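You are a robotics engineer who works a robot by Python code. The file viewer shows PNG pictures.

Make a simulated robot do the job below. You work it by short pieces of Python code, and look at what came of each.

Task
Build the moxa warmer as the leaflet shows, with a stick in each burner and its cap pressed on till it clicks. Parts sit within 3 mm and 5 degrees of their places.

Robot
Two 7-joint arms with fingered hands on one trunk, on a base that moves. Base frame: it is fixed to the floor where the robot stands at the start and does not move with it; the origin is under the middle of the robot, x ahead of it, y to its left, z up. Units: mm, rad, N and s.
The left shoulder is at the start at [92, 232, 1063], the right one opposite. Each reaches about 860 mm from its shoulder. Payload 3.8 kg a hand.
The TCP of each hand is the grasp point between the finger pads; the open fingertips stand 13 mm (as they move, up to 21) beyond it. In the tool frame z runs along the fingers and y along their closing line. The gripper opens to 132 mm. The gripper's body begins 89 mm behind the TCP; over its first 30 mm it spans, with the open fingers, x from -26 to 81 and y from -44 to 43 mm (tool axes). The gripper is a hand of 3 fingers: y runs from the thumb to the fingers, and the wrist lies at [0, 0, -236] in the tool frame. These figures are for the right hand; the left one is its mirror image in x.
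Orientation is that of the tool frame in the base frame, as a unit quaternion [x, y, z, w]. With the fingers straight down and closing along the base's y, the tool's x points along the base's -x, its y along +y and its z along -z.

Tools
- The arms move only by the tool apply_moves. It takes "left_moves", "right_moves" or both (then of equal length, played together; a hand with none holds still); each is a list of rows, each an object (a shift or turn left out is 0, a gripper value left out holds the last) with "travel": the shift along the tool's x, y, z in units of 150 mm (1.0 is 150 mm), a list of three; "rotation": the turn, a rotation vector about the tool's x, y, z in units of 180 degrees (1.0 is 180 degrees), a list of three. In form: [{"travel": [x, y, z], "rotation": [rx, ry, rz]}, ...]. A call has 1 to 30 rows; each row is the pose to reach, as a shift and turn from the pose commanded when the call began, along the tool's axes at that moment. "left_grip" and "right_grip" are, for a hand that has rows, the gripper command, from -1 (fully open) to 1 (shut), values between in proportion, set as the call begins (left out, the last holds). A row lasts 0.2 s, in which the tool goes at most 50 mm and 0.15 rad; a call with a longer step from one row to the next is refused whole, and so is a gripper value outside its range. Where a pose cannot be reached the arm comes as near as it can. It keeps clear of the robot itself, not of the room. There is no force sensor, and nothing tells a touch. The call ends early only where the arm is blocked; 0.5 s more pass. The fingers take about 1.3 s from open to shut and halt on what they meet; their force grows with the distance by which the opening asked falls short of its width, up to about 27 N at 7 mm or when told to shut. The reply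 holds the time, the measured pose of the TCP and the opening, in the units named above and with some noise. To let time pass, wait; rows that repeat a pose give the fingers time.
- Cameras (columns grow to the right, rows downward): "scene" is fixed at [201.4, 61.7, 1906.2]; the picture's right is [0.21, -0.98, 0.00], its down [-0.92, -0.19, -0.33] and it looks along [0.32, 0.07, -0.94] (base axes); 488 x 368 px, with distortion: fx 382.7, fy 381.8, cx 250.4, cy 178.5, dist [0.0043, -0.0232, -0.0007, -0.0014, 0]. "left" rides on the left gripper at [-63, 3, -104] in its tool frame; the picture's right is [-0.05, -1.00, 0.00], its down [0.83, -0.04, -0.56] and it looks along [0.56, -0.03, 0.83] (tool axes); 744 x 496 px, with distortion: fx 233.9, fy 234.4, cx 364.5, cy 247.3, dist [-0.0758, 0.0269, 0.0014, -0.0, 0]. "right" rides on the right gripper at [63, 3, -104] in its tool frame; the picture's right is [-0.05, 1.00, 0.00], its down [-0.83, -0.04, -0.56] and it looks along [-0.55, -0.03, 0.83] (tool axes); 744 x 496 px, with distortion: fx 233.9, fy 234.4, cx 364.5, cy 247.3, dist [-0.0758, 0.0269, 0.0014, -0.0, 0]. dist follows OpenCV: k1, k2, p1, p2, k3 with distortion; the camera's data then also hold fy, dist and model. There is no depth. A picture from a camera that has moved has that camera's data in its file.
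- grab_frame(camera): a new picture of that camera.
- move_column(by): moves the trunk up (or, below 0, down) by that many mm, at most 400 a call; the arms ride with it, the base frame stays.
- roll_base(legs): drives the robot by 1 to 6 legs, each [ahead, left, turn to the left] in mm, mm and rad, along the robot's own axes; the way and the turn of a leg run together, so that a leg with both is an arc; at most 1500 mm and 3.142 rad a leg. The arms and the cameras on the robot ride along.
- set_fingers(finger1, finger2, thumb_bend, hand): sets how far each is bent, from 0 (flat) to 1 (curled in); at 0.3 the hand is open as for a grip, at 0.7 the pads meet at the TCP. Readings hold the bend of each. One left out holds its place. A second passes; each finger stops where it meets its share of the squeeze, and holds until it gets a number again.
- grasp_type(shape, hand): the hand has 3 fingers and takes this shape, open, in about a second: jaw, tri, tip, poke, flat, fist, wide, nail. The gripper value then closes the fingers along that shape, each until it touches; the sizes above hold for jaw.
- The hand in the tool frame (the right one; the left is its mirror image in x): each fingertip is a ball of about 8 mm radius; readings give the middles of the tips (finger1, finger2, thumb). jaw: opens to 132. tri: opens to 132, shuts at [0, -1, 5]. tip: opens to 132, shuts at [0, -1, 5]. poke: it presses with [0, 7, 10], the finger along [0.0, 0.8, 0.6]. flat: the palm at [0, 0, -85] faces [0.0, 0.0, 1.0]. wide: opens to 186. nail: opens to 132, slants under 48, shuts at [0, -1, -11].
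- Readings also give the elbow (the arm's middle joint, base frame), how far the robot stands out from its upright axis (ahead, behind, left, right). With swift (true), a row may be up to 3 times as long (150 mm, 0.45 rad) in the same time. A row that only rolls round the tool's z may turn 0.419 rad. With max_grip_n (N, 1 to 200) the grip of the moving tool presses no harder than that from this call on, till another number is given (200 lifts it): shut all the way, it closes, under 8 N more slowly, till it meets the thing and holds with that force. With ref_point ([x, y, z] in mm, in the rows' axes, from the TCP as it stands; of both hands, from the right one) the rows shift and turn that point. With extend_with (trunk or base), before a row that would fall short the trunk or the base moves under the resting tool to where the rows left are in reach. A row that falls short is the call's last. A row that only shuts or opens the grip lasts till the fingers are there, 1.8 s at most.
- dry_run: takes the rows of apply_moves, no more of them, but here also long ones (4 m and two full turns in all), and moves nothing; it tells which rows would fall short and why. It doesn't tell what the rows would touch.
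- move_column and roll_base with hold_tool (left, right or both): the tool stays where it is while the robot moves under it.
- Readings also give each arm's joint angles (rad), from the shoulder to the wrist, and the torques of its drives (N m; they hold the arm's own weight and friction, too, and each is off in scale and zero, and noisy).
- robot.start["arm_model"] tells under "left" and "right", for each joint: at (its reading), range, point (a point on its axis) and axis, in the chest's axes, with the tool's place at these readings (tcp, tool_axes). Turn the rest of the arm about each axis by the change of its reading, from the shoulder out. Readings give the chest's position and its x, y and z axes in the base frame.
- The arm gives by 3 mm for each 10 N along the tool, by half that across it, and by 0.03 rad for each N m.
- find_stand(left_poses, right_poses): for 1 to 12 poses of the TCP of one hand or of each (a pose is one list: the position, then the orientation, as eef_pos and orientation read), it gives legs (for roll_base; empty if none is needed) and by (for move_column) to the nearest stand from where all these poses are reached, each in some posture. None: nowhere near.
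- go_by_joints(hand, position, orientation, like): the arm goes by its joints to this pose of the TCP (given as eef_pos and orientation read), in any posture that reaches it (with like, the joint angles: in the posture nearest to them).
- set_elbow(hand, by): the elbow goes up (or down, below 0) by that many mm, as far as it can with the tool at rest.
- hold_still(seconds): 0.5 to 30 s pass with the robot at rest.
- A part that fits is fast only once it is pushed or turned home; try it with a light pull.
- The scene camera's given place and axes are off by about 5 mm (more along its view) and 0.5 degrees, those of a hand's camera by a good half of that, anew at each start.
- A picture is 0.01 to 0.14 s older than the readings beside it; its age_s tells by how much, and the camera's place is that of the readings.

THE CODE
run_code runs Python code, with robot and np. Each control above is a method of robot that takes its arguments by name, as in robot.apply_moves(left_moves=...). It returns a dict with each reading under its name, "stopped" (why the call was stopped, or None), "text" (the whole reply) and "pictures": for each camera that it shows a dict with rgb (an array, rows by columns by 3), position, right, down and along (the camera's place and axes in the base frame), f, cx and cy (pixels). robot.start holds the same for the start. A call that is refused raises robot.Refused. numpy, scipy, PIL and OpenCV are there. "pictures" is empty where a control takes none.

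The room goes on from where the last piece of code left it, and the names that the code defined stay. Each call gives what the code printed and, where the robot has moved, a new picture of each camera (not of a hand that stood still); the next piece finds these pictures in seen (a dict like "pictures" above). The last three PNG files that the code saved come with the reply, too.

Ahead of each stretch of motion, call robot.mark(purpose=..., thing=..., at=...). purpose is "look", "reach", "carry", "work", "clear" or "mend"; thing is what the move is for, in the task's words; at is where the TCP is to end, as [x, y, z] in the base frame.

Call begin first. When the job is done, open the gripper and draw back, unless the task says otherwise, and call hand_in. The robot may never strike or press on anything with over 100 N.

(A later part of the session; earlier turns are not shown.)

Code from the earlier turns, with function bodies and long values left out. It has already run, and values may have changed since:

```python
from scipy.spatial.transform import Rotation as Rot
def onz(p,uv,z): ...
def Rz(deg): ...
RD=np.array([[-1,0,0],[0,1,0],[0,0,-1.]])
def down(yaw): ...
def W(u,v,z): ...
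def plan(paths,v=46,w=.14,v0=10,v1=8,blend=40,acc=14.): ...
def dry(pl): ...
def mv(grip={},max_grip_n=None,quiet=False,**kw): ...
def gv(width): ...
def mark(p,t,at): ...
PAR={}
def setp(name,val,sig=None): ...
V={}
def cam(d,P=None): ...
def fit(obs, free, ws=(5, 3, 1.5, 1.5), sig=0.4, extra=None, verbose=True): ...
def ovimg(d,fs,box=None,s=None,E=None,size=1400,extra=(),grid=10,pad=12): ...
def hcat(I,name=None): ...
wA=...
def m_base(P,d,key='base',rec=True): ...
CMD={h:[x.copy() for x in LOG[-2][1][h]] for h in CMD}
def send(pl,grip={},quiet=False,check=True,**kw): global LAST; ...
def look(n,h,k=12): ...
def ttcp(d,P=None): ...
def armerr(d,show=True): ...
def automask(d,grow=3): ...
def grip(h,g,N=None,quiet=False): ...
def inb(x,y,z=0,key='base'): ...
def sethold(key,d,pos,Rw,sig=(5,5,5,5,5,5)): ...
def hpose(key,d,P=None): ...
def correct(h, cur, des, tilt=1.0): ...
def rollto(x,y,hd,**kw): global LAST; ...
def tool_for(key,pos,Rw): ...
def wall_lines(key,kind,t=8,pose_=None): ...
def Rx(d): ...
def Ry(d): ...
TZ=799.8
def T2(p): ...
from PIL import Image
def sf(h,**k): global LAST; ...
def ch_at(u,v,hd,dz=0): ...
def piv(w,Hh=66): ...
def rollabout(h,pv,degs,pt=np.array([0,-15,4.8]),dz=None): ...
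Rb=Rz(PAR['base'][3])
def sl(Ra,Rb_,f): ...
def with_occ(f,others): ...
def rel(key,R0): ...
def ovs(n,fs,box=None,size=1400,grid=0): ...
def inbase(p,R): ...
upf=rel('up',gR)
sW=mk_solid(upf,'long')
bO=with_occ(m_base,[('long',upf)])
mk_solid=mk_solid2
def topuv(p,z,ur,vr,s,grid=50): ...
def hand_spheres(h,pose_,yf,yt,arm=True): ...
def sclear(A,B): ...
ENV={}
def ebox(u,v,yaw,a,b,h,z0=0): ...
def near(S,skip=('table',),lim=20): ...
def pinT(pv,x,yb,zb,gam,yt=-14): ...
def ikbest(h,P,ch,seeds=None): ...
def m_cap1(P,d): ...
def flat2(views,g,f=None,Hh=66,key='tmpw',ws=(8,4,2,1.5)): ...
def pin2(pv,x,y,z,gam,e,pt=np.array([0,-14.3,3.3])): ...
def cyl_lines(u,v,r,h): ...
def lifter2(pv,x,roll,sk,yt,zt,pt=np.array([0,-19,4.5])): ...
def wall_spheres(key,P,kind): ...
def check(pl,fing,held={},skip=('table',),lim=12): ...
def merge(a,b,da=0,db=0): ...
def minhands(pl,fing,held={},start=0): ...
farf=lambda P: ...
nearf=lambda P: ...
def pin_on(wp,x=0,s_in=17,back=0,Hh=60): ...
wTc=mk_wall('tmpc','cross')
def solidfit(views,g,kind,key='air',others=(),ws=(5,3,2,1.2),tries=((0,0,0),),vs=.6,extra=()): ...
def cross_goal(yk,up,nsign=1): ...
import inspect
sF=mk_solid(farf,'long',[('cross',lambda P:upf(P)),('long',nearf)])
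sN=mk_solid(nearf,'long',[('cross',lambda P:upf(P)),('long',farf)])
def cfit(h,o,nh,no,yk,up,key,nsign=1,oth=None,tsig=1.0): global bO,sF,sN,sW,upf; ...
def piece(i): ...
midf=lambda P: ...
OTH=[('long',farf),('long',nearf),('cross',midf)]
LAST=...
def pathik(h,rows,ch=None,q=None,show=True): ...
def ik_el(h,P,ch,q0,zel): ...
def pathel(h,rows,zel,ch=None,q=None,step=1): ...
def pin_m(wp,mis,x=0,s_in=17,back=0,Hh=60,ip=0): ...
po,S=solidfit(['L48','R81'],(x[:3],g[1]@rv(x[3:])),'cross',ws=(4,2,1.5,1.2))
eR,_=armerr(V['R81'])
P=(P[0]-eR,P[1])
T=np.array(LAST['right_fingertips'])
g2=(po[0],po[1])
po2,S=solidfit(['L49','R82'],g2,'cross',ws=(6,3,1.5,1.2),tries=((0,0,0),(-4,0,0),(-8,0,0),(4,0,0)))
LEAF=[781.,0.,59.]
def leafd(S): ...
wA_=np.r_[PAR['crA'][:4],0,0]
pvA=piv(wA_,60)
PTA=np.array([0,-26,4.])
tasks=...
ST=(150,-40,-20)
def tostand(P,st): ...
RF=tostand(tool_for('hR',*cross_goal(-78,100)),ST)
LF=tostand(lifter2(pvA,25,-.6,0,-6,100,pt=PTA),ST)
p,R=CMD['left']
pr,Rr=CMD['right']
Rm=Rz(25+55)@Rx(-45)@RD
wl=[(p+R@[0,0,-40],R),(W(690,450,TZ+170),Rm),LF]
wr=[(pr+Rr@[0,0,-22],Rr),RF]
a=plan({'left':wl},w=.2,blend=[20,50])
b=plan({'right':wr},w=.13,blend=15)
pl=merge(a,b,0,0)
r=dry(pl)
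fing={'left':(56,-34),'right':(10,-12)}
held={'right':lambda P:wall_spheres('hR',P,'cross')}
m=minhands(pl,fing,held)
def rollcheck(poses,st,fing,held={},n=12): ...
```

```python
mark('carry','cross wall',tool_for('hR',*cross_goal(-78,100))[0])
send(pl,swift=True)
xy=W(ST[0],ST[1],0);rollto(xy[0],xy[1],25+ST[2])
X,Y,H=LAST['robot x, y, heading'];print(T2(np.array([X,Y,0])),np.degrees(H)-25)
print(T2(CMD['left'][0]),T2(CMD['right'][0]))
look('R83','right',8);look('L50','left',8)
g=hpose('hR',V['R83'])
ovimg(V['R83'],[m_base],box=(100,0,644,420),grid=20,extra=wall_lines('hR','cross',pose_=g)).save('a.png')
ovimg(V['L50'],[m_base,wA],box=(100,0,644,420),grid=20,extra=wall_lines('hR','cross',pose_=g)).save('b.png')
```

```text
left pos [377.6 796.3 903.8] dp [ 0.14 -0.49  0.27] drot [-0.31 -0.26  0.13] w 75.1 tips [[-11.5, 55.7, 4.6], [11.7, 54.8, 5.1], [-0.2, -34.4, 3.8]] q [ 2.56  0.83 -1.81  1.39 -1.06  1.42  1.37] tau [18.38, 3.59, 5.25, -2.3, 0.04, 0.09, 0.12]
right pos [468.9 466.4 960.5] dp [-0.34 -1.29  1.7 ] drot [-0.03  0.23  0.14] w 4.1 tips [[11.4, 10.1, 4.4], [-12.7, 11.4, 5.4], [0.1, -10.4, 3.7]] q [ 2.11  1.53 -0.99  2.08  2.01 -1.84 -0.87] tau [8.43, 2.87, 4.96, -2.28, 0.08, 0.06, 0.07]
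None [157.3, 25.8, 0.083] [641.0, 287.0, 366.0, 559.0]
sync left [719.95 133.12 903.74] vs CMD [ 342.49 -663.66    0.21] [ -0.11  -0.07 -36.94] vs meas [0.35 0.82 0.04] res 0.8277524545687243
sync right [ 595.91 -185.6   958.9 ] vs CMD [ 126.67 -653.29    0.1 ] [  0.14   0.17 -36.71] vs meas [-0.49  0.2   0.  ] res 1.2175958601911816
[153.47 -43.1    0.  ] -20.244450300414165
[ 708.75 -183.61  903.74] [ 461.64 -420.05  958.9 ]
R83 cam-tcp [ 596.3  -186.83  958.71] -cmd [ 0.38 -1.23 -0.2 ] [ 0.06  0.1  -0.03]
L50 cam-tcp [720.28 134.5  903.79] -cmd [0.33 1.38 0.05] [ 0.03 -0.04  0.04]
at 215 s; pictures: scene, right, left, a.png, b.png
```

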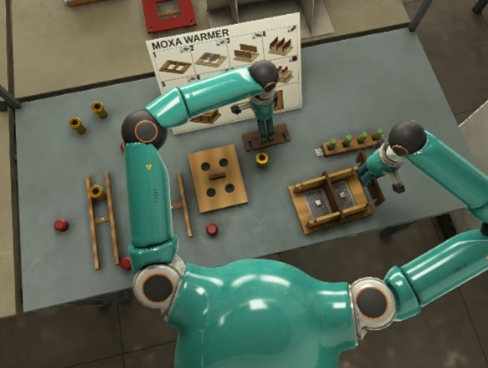

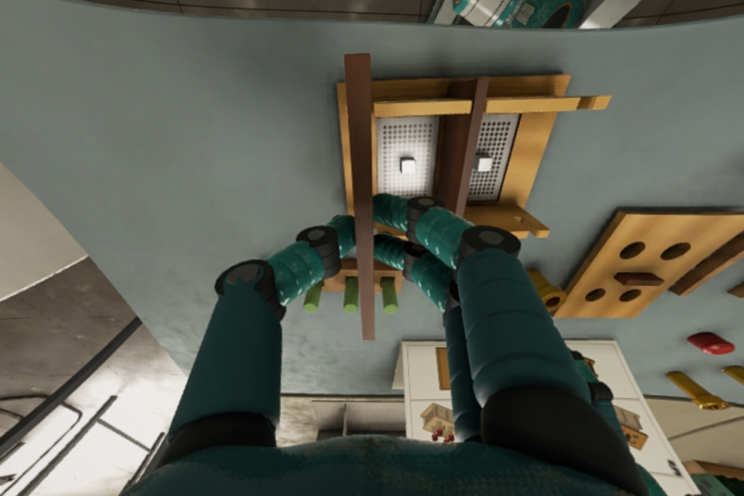

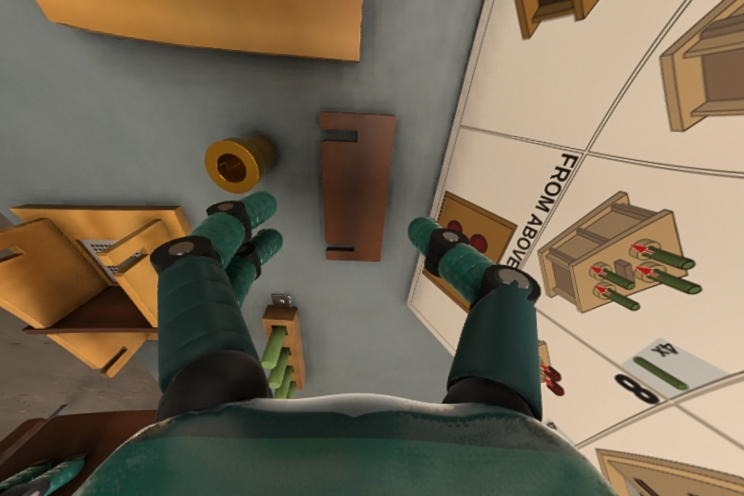

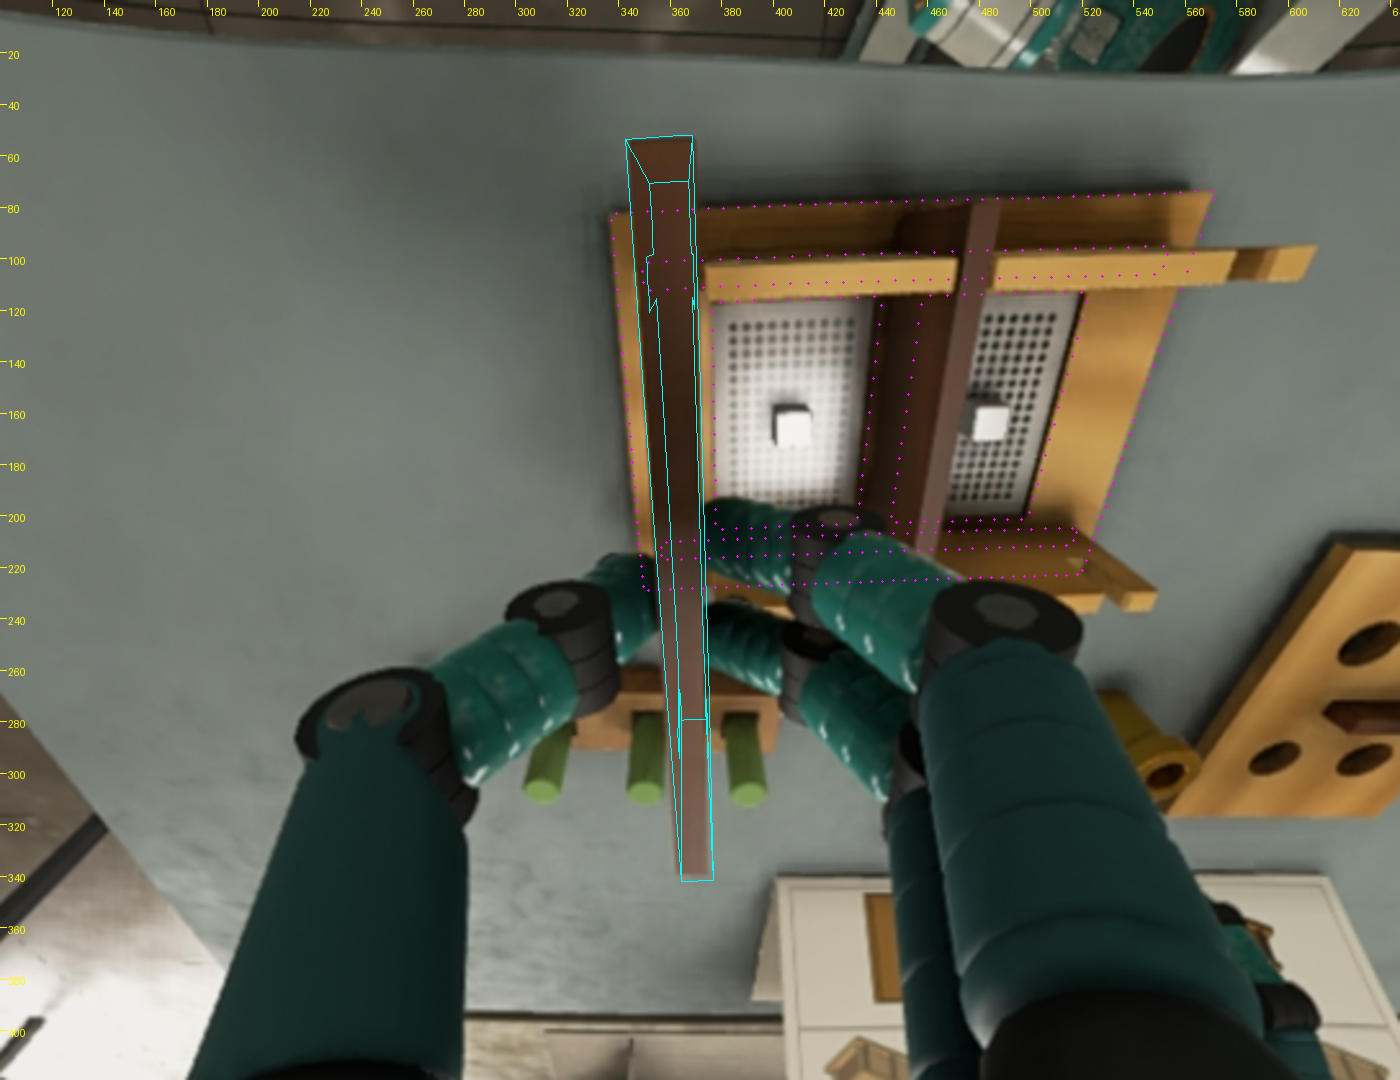

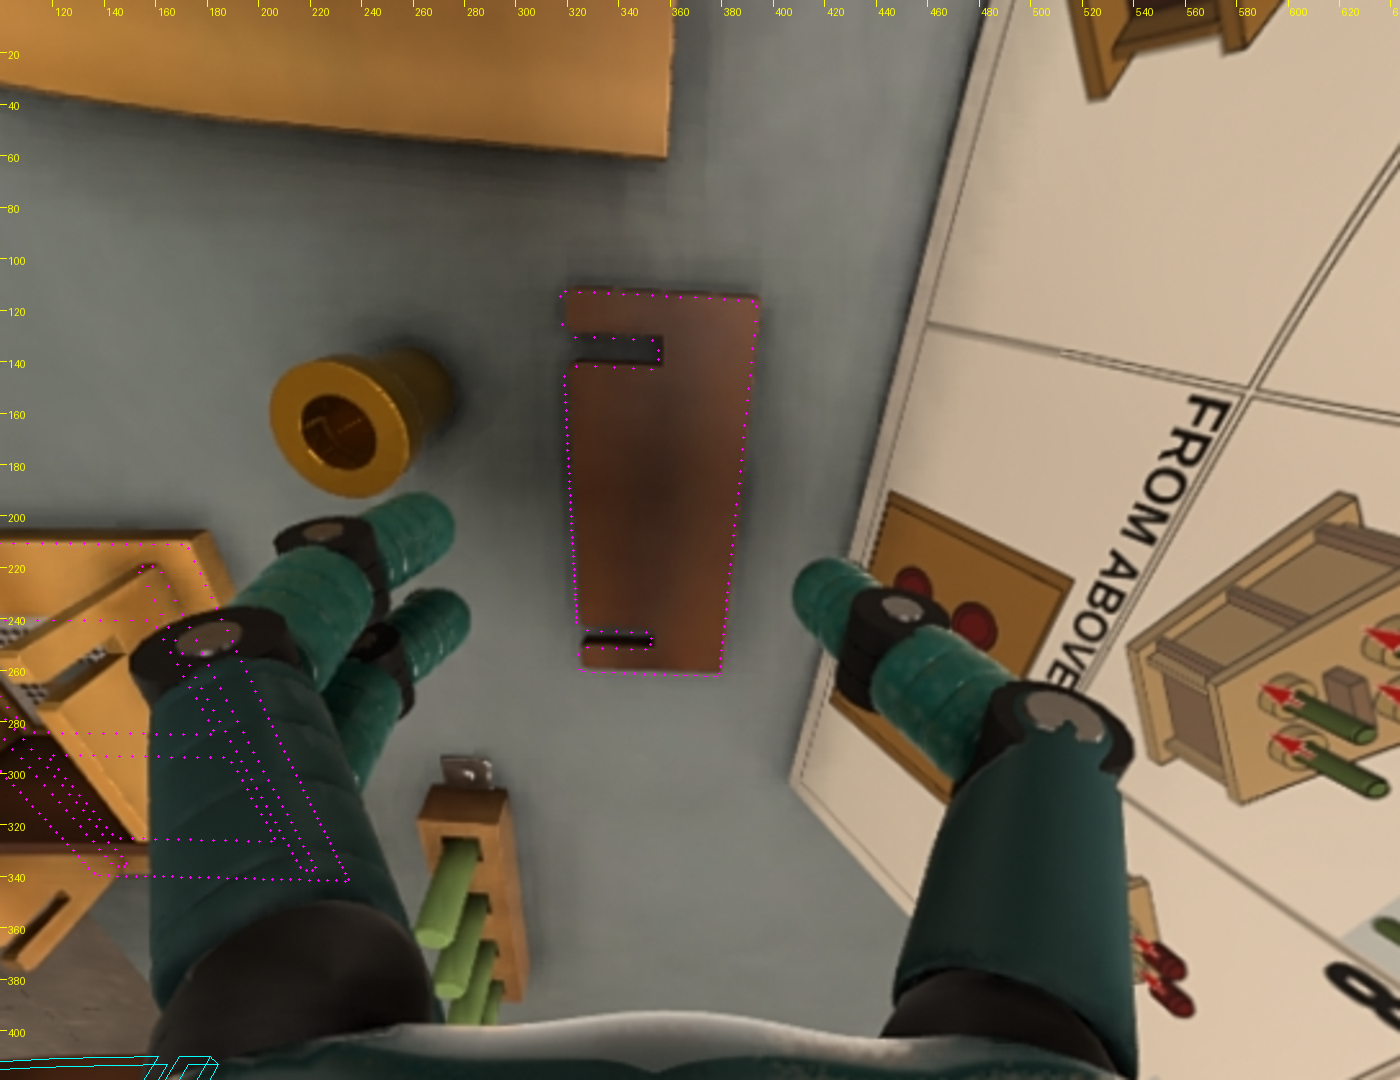

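```python
def cfit2(views,yk,up,key,nsign=1,tsig=1.0,vs=1.2):
    global upf,sW,bO,sF,sN,sX
    oth=OTH;nh=views[0]
    for n in views: automask(V[n]);setp('v_'+n,np.zeros(6),[vs]*3+[.15]*3)
    gl=cross_goal(yk,up,nsign);gs=hpose(key,V[nh])
    def mods(hf):
        M=[with_occ(m_base,[('cross',hf)]+oth)]
        for i,(k,f) in enumerate(oth):M.append(mk_solid(f,k,[('cross',hf)]+oth[:i]+oth[i+1:]))
        return M
    fit([(n,f) for n in views for f in mods(lambda P:gs)],['v_'+n for n in views],ws=(3,1.5),verbose=0)
    gs=hpose(key,V[nh])
    setp('up',np.r_[gs[0],np.degrees(Rot.from_matrix(gl[1].T@gs[1]).as_rotvec())],[3,3,3,tsig,3,3]);print('guess',(gs[0]-gl[0])@gl[1],PAR['up'][3:]);upf=rel('up',gl[1])
    sW=mk_solid(upf,'cross',oth);sX=mods(upf)
    fit([(n,f) for n in views for f in[sW]+sX],['up']+['v_'+n for n in views],ws=(4,2,1.2,1.2),verbose=1)
    p,R=upf(PAR)
    for nm,X in(('+slot',(55,30,-4)),('-slot',(-55,30,-4)),('top',(0,-30,-4))):print(nm,inbase(p+R@X,R))
    armerr(V[nh]);tp,tR=ttcp(V[nh]);print('tips in wall',((np.array(V[nh]['tips'])@tR.T+tp-p)@R).ravel())
    sethold(key,V[nh],p,R);return p,R
cur=cfit2(['R83','L50'],-78,100,'hR')
ovs('L50',[sW]+sX,box=(0,180,260,496),size=900).save('b.png')
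P=correct('right',cur,cross_goal(-78,63));print(P[0]-CMD['right'][0],np.degrees(Rot.from_matrix(P[1]@CMD['right'][1].T).as_rotvec()))
assert np.linalg.norm((P[0]-CMD['right'][0])[:2])<12
mark('carry','outer cross wall',P[0])
mv(right=[(P[0]+[0,0,12],P[1]),P],v=14,v0=8,v1=4,blend=8)
look('R84','right',8);look('L51','left',8)
cur=cfit2(['R84','L51'],-78,63,'hR')
ovs('R84',[sW]+sX,box=(250,30,660,360)).save('a.png');ovs('L51',[sW]+sX,box=(0,180,260,496),size=900).save('c.png')
```

```text
guess [-4.13  0.44 -5.75] [ 0.63 -0.06 -0.14]
R83/s_wall n=62/302 med=0.25; R83/m_base n=112/360 med=0.22; R83/s_wall n=56/398 med=0.26; R83/s_wall n=97/398 med=0.25; R83/s_wall n=64/302 med=0.29; L50/s_wall n=44/302 med=0.13; L50/m_base n=55/360 med=0.35; L50/s_wall n=109/398 med=0.24; L50/s_wall n=120/398 med=0.29; L50/s_wall n=74/302 med=0.20
  up [ 594.23 -183.63  942.49   -0.17    0.59    0.98] +- [0.18 0.33 0.28 0.52 0.08 0.21]
+slot [ 50.1  -85.41  99.6 ]
-slot [-59.88 -84.27 101.49]
top [ -3.86 -84.67 160.54]
R83 true [ 595.9  -187.36  958.58] err [-0.01 -1.76 -0.32] [ 0.4   0.07 -0.05]
tips in wall [-12.15 -11.56   5.73  11.4  -11.48   4.21  -0.36 -12.28 -14.49]
[  0.3    7.84 -37.53] [ 0.62 -0.78  0.59]
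right pos [ 597.9 -177.   921.1] dp [ 1.68  0.75 -0.27] drot [ 0.09 -0.02  0.  ] w 3.7 tips [[11.4, 10.1, 4.4], [-12.1, 8.0, 4.9], [0.1, -10.4, 3.7]] q [ 2.03  1.54 -1.    2.15  1.94 -1.75 -0.86] tau [8.63, 3.14, 5.01, -2.38, 0.04, 0.07, 0.04]
R84 cam-tcp [ 597.14 -178.02  921.96] -cmd [ 0.92 -0.26  0.58] [ 0.04 -0.17 -0.1 ]
L51 cam-tcp [719.72 135.98 903.1 ] -cmd [-0.23  2.85 -0.63] [-0.05  0.06  0.08]
guess [ 0.84 -0.03  1.08] [-0.07  0.12 -0.17]
R84/s_wall n=61/302 med=0.30; R84/m_base n=94/360 med=0.25; R84/s_wall n=61/398 med=0.14; R84/s_wall n=66/398 med=0.20; R84/s_wall n=61/302 med=0.22; L51/s_wall n=44/302 med=0.17; L51/m_base n=56/360 med=0.31; L51/s_wall n=108/398 med=0.23; L51/s_wall n=105/398 med=0.28; L51/s_wall n=71/302 med=0.14
  up [ 594.91 -174.73  904.47   -0.63    0.12    0.31] +- [0.16 0.23 0.24 0.41 0.08 0.24]
+slot [ 55.42 -77.75  62.26]
-slot [-54.58 -77.51  62.86]
top [  0.75 -76.97 122.56]
R84 true [ 596.4  -178.2   921.22] err [ 0.18 -0.44 -0.15] [ 0.4  -0.11 -0.15]
tips in wall [-11.99 -12.18   5.96  11.56 -12.29   4.44  -0.21 -12.82 -14.27]
at 216 s; pictures: scene, right, b.png, a.png, c.png
```

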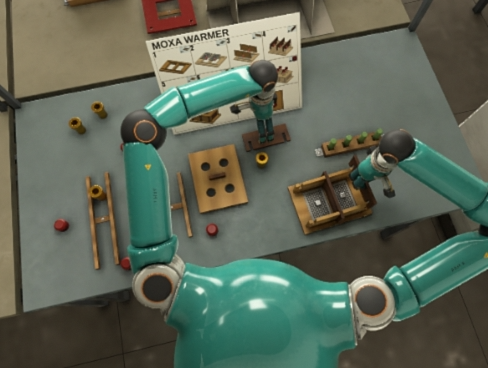

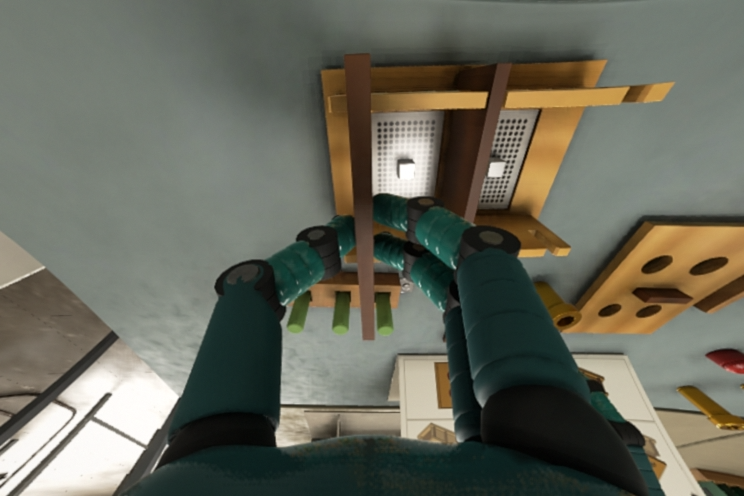

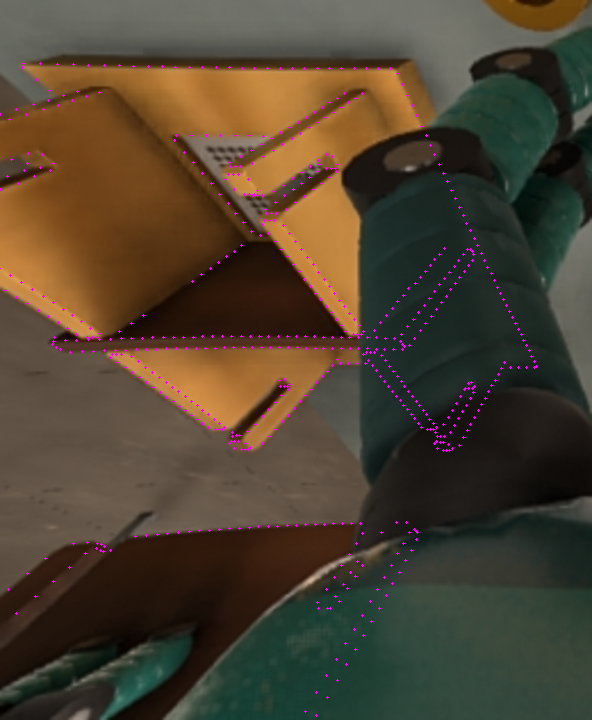

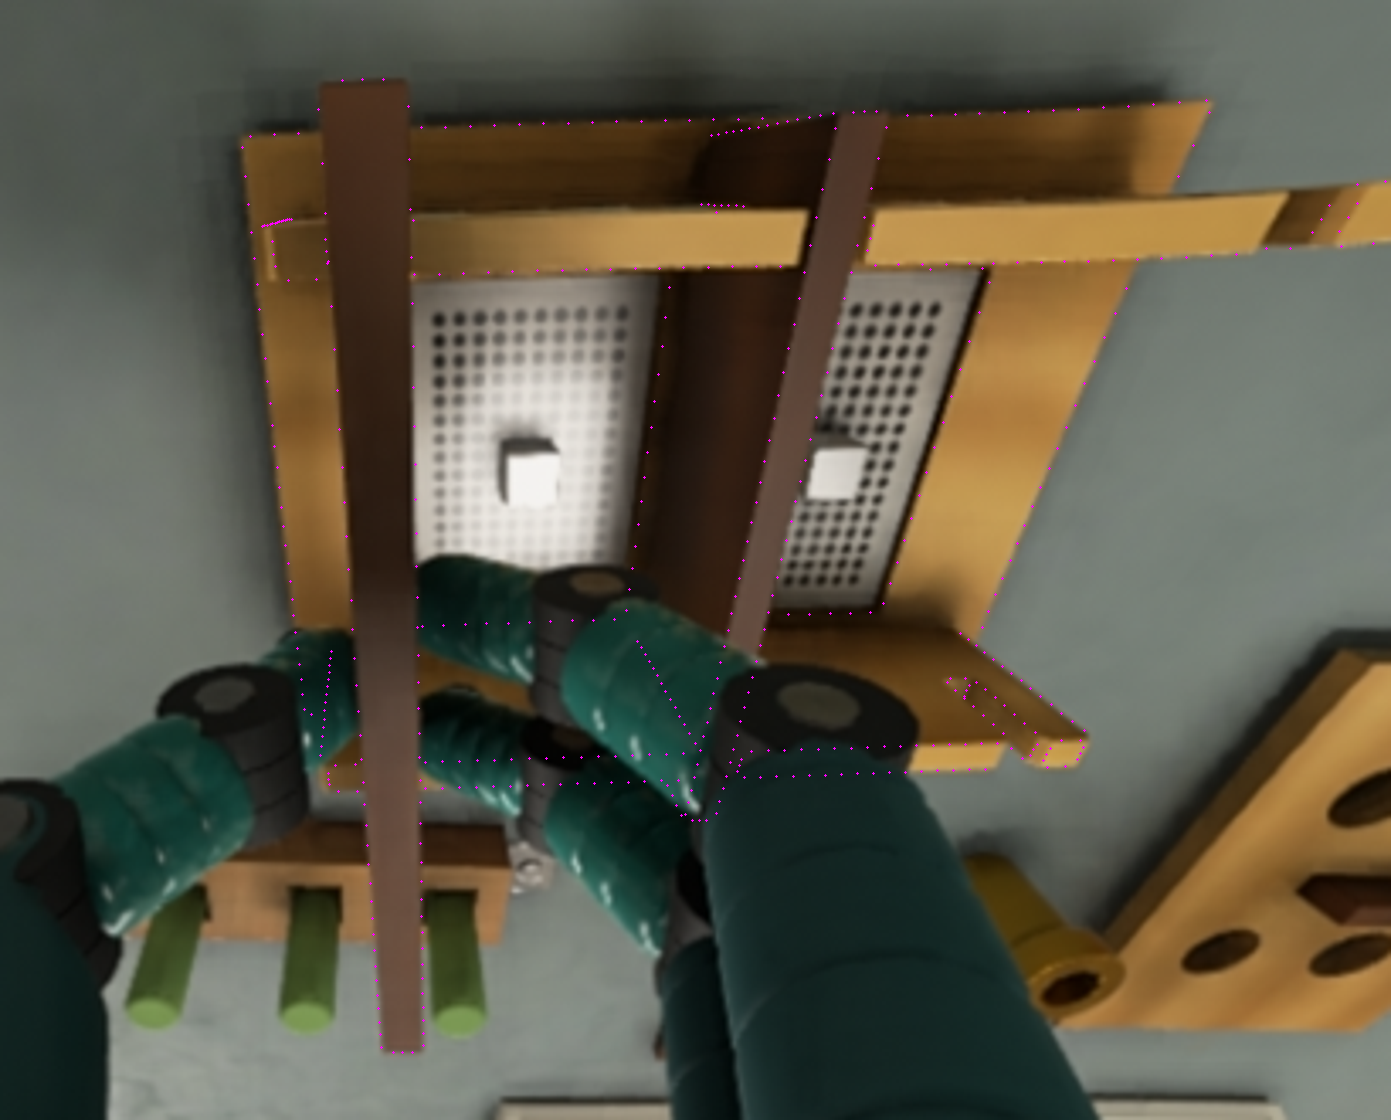

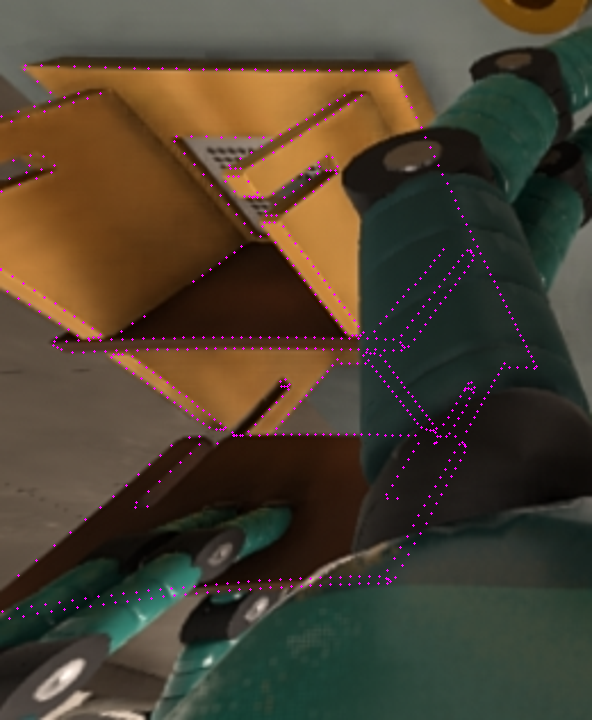

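```python
P=correct('right',cur,cross_goal(-78,0),tilt=0.6);P=(P[0]-[0,0,1.5],P[1])
mark('work','outer cross wall',P[0])
mv(right=[(P[0]+[0,0,58],P[1]),P],v=9,v0=4,v1=3,blend=2)
look('R85','right',8);look('L52','left',8)
cur=cfit2(['R85','L52'],-78,0,'hR')
ovs('R85',[sW]+sX,box=(200,10,744,400)).save('a.png');ovs('L52',[sW]+sX,box=(0,180,260,496),size=900).save('c.png')
```

```text
right pos [ 596.3 -179.1  859.2] dp [ 0.25 -0.33  1.86] drot [ 0.03 -0.06 -0.23] w 3.6 tips [[11.4, 10.1, 4.4], [-12.1, 8.0, 4.9], [0.1, -10.4, 3.7]] q [ 1.88  1.55 -1.04  2.22  1.81 -1.61 -0.87] tau [7.61, 4.11, 4.24, -1.06, 0.22, 0.07, 0.08]
R85 cam-tcp [ 596.72 -179.71  858.64] -cmd [ 0.67 -0.93  1.31] [ 0.03 -0.06 -0.27]
L52 cam-tcp [719.46 135.97 903.32] -cmd [-0.49  2.85 -0.42] [-0.05  0.04  0.07]
guess [-0.2   0.5  -0.25] [-0.22  0.17  0.12]
R85/s_wall n=60/302 med=0.18; R85/m_base n=88/360 med=0.28; R85/s_wall n=111/398 med=0.22; R85/s_wall n=94/398 med=0.20; R85/s_wall n=60/302 med=0.23; L52/s_wall n=17/302 med=0.66; L52/m_base n=54/360 med=0.32; L52/s_wall n=107/398 med=0.26; L52/s_wall n=83/398 med=0.35; L52/s_wall n=65/302 med=0.19
  up [ 595.01 -175.63  839.71    0.11    0.13   -1.48] +- [0.26 0.43 0.28 0.91 0.09 0.27]
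+slot [ 55.98 -78.2   -0.83]
-slot [-53.98 -77.95  -3.66]
top [ -0.54 -78.19  57.74]
R85 true [ 596.18 -179.51  858.16] err [ 0.12 -0.74  0.83] [ 0.44 -0.09 -0.32]
tips in wall [-12.02 -14.22   5.95  11.52 -13.67   4.42  -0.24 -14.64 -14.28]
at 218 s; pictures: scene, right, a.png, c.png
```

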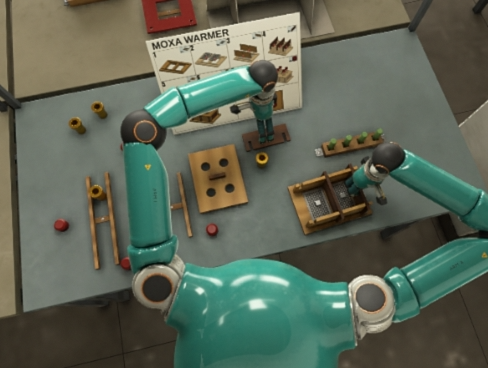

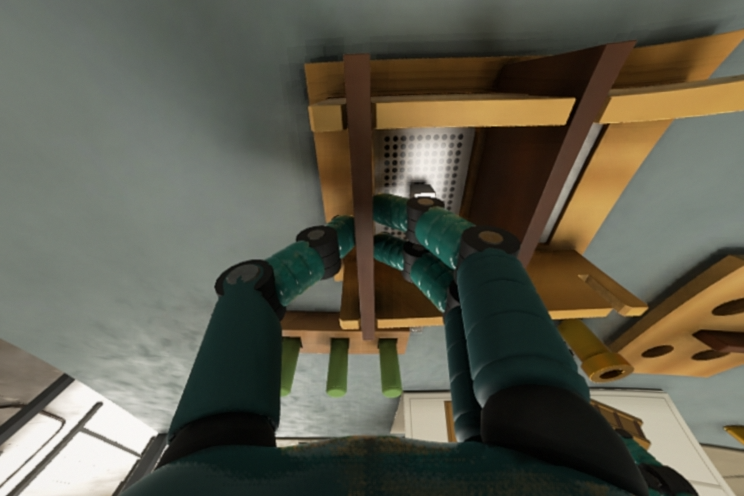

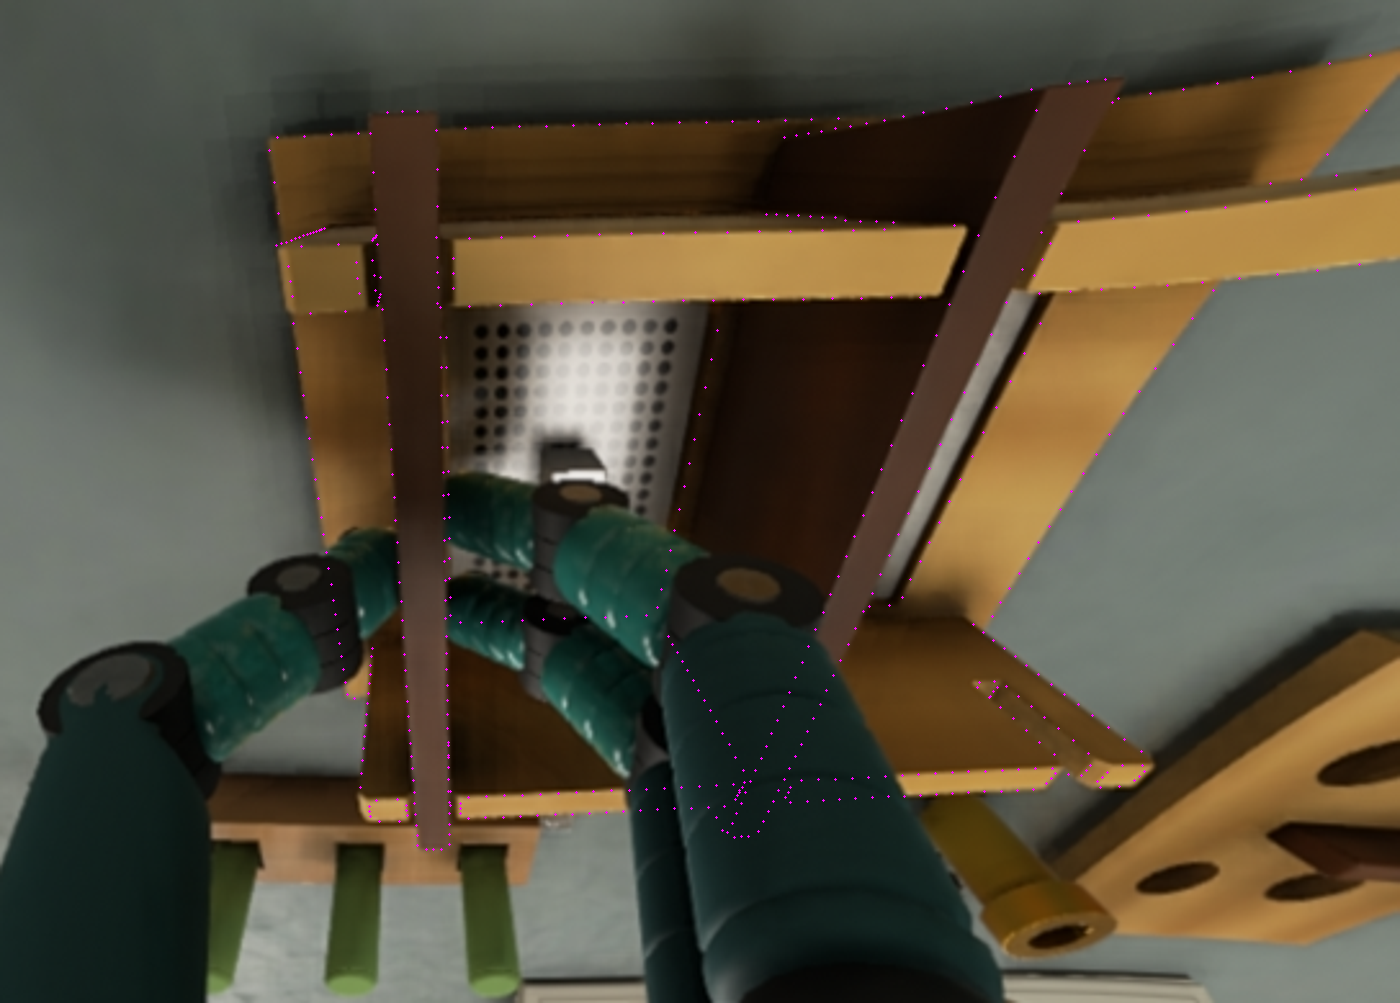

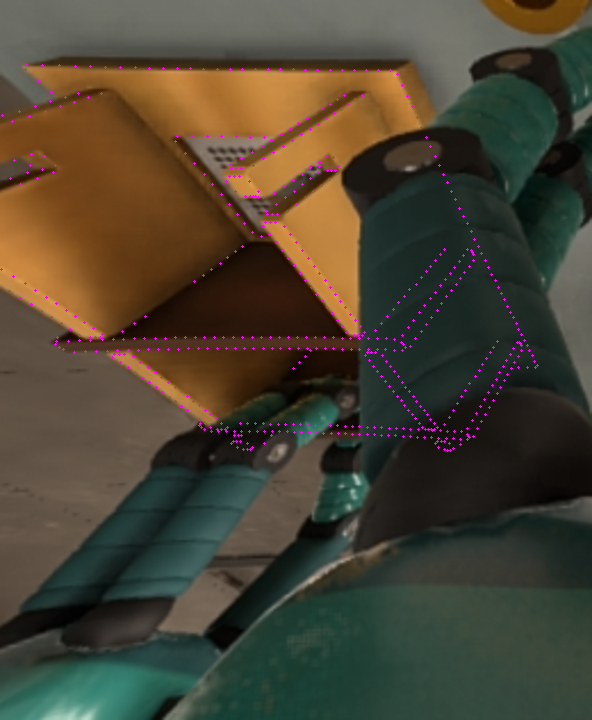

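```python
outRf=lambda P:cross_goal(-78,0)
OTH=[('long',farf),('long',nearf),('cross',midf),('cross',outRf)]
q=T2(inb(0,-78,0));ENV['outR']=ebox(q[0],q[1],4,144.3,8,72)
d=V['L52'];setp('v_L52',np.zeros(6),[1.2]*3+[.1]*3);setp('tmpc',wA_,[.7,.7,.05,.3,.05,.05])
b0=with_occ(m_base,OTH)
fit([('L52',wTc),('L52',b0)],['tmpc','v_L52'],ws=(4,2,1.5),verbose=2);armerr(d)
c=cam(d);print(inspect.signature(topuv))
Image.fromarray(np.clip(d['rgb'],0,255).astype(np.uint8)[0:400,380:560]).resize((540,1200),Image.LANCZOS).save('a.png')
for px in((407,303),(420,258),(449.5,145),(468,65),(483,2)):print(px,T2(onz(c,px,TZ)))
ex=cyl_lines(618,-167,18,56)+cyl_lines(618,-167,13.5,0)+[np.array([W(781+s*np.cos(np.radians(59)),v,TZ+s*np.sin(np.radians(59))) for s in np.linspace(0,200,20)]) for v in(-343,-133)]+[np.array([W(781,v,TZ) for v in np.linspace(-343,-50,30)])]
ovimg(d,[wTc],box=(180,0,744,420),grid=20,extra=ex).save('b.png')
```

```text
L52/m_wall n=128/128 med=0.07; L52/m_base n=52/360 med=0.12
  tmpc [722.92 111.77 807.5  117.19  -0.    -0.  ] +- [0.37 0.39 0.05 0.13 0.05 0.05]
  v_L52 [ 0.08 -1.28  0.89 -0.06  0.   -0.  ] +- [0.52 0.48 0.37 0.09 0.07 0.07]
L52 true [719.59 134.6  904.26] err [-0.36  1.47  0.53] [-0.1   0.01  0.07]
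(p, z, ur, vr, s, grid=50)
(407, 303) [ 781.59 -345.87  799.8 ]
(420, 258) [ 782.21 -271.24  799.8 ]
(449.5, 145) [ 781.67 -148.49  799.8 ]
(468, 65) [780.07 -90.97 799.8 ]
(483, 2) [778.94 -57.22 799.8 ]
at 218 s; pictures: a.png, b.png
```

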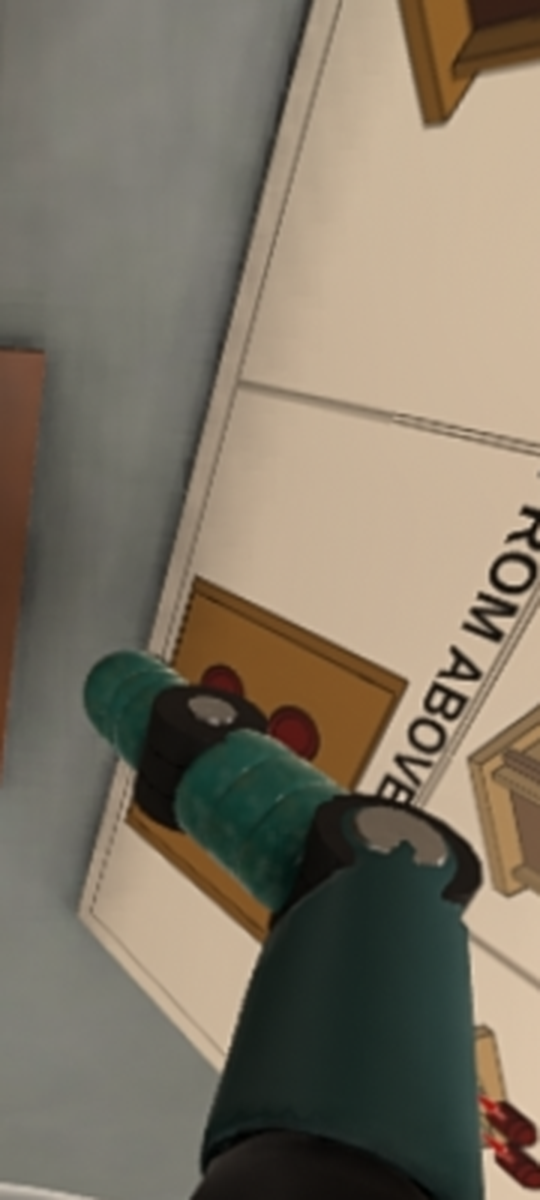

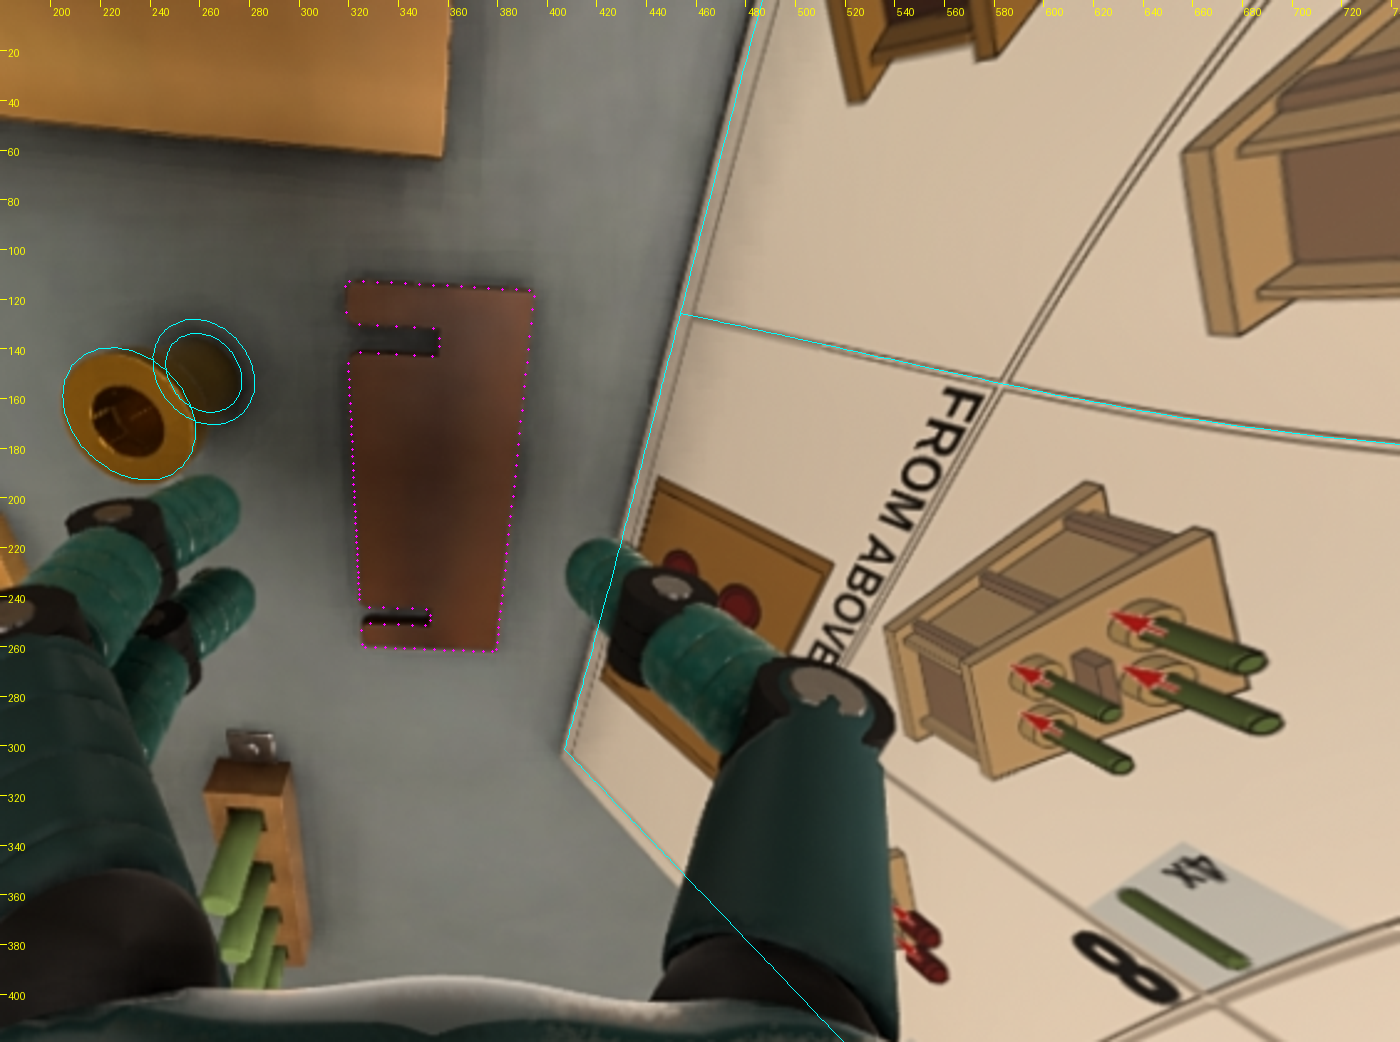

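```python
wflat=PAR['tmpc'].copy();pv=piv(wflat,60);eL,_=armerr(V['L52'])
LD=lifter2(pv,25,-1.2,0,72,9.6,pt=np.array([0,55.3,4.9]));LD=(LD[0]-eL,LD[1])
PTH=np.array([0,-16.5,3.6]);eR=np.array([.3,-.6,.3])
P0=pin2(pv,-35,112,52,45,eR,pt=PTH);P1=pin2(pv,-35,81,13.2,45,eR,pt=PTH)
p,R=CMD['left'];pr,Rr=CMD['right'];yb=Rb[:,1]
wr=[(pr-2*yb+[0,0,12],Rr),(pr-2*yb+[0,0,50],Rr),(W(530,-320,TZ+125),sl(Rr,P0[1],.65)),P0,P1]
a=plan({'left':[(LD[0]+[0,0,45],LD[1]),LD]},v=22,v1=3,blend=15);b=plan({'right':wr},w=.145,v1=4,blend=[5,25,40,20])
pl=merge(a,b,len(b['right'])-len(a['left'])-2,0);r=dry(pl)
fing={'left':(55.3,-34.4),'right':(30,-16.5)};check(pl,fing,skip=('table','crA','outR'));m=minhands(pl,fing);print(m);pathik('right',pl['right']);pathik('left',pl['left'])
```

```text
L52 true [719.59 134.6  904.26] err [-0.36  1.47  0.53] [-0.1   0.01  0.07]
17 rows: every row is in reach
left fingertips at the last pose, as now bent (base frame): [[668.0, 124.0, 809.0], [680.0, 103.0, 809.0], [754.0, 154.0, 812.0]]
right fingertips at the last pose, as now bent (base frame): [[705.0, 78.0, 831.0], [716.0, 56.0, 830.0], [698.0, 60.0, 817.0]]
12 [('left', {'bur0': 6.8})]
13 [('left', {'bur0': 6.1})]
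14 [('left', {'bur0': 6.1})]
15 [('left', {'bur0': 6.1}), ('hands', 10.9)]
16 [('left', {'bur0': 6.1}), ('hands', 10.2)]
[221.6, 217.4, 208.1, 196.2, 183.2, 169.8, 157.1, 145.4, 133.6, 120.1, 96.2, 72.4, 47.5, 25.7, 13.3, 10.9, 10.2]
right elbow z [1087. 1107. 1111. 1111. 1110. 1109. 1107. 1105. 1100. 1090. 1069. 1040. 1018. 1006.  998.  991.  989.] end [ 393. -528.  989.] minmargin 0.09 [ 1.86  0.94 -1.22  2.2   0.74 -1.39  1.35]
left elbow z [1155. 1148. 1144. 1142. 1141. 1140. 1140. 1140. 1140. 1140. 1132. 1122. 1110. 1099. 1093. 1092. 1091.] end [ 640.  108. 1091.] minmargin 0.47 [ 2.27  0.84 -1.61  1.46 -1.33  1.41  1.47]
at 218 s; pictures: scene
```

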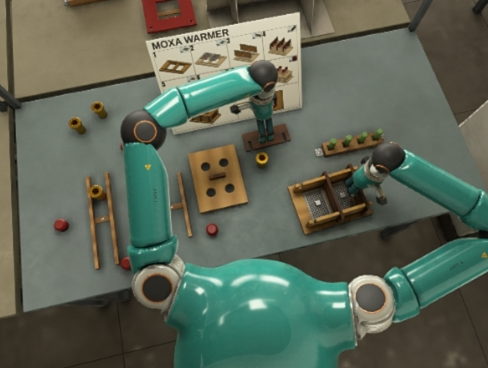

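```python
assert 'every row' in r['text']
mark('clear','outer cross wall',pr+[0,0,50])
sf('right',finger1=.555,finger2=.555,thumb_bend=.655)
T=np.array(LAST['right_fingertips']);assert T[:2,1].min()>20 and T[2,1]<-14
mark('reach','cross wall',LD[0])
send(pl,max_grip_n=12);print(T2(np.array(LAST['right_elbow'])))
look('L53','left',6);look('R86','right',6);pv=flat2(['L53','R86'],wflat,f=wTc,Hh=60,key='tmpc');print(LAST['left_bend'])
```

```text
sf {'finger1': 0.555, 'finger2': 0.555, 'thumb_bend': 0.655} None [ 29.4   5.9  27.1   5.6 -17.1   3.2] [0.57, 0.59, 0.65]
left pos [723.9 138.3 814.7] dp [ 0.32 -0.26 -0.23] drot [-0.32  0.12  0.13] w 75.5 tips [[-11.5, 55.7, 4.6], [12.1, 56.8, 4.4], [-0.2, -34.4, 3.8]] q [ 2.42  0.81 -1.85  1.45 -1.16  1.26  1.42] tau [18.17, 3.57, 5.53, -1.4, -0.1, -0.05, 0.08]
right pos [703.   62.4 827.6] dp [1.64 0.3  0.69] drot [-0.04  0.1  -0.02] w 36.5 tips [[11.0, 32.9, 5.2], [-12.3, 32.1, 5.4], [0.5, -17.1, 3.2]] q [ 1.86  0.94 -1.23  2.2   0.74 -1.37  1.35] tau [12.12, 4.22, 5.9, 0.63, -0.72, 0.22, 0.09]
[ 390.03 -527.45  990.2 ]
L53 cam-tcp [723.08 139.13 816.12] -cmd [-0.5   0.57  1.19] [-0.42  0.14  0.04]
R86 cam-tcp [700.65  63.64 827.03] -cmd [-0.71  1.54  0.12] [0.04 0.11 0.15]
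L53/m_wall n=112/128 med=0.10; R86/m_wall n=51/128 med=0.12
  tmpc [722.72 111.93 807.5  117.18   0.    -0.  ] +- [0.64 0.6  0.05 0.12 0.05 0.05]
L53 [ 35.93  72.59   9.56  12.33  73.67   9.85  24.73 -17.49  11.82]
L53 true [723.12 139.69 814.89] err [-0.46  1.14 -0.04] [-0.36  0.15  0.05]
R86 [-22.28  45.01  47.3  -45.58  45.37  46.57 -32.84  81.78  13.39]
R86 true [700.64  63.13 827.53] err [-0.72  1.03  0.62] [0.02 0.08 0.14]
[0.41, 0.41, 0.55]
at 223 s; pictures: scene, right, left
```

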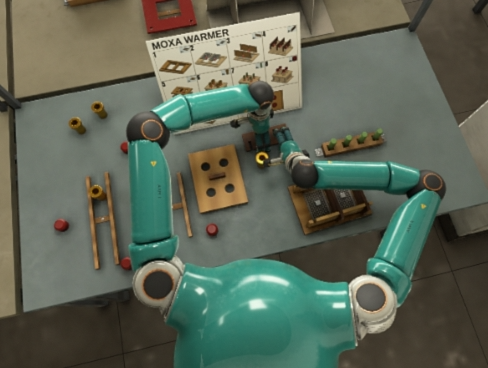

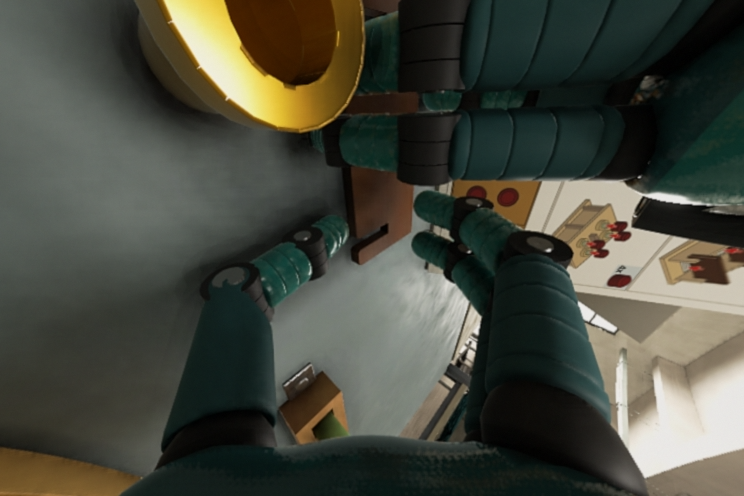

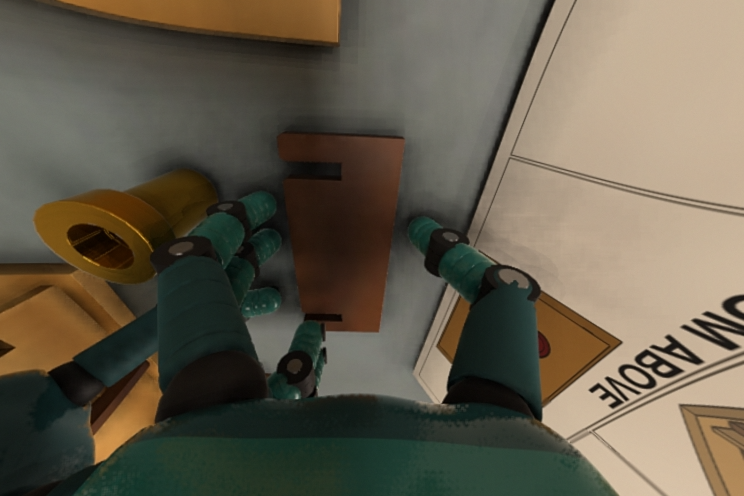

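```python
mark('reach','cross wall',CMD['left'][0]-[0,0,4])
sf('left',thumb_bend=.635)
P=rollabout('left',pv,[1.3],pt=np.array([0,56,4.6]),dz=[-3.4])[0]
send({'left':[P]},quiet=True)
g=PAR['tmpc'].copy();g[:3]+=3.5*pv[1][:,1]
look('L54','left',4);pv=flat2(['L54'],g,f=wTc,Hh=60,key='tmpc');print(LAST['left_fingertips'],T2(pv[0]))
```

```text
sf {'thumb_bend': 0.635} None [ 55.7   4.6  55.7   5.2 -21.    4.1] [0.41, 0.41, 0.63]
L54 cam-tcp [724.29 139.65 815.19] -cmd [0.61 1.04 4.93] [ 0.22 -0.51 -0.04]
L54/m_wall n=102/128 med=0.11
  tmpc [719.88 109.3  807.51 118.93   0.    -0.  ] +- [0.83 0.82 0.05 0.13 0.05 0.05]
L54 [37.87 67.32  9.06 14.26 67.45  8.77 24.08 -9.18 10.88]
L54 true [724.25 139.74 814.22] err [0.57 1.13 3.95] [ 0.25 -0.5  -0.05]
[[-11.6, 56.3, 4.9], [12.0, 55.7, 5.2], [-0.2, -20.6, 3.7]] [ 728.55 -203.11  799.8 ]
at 225 s; pictures: scene, left
```

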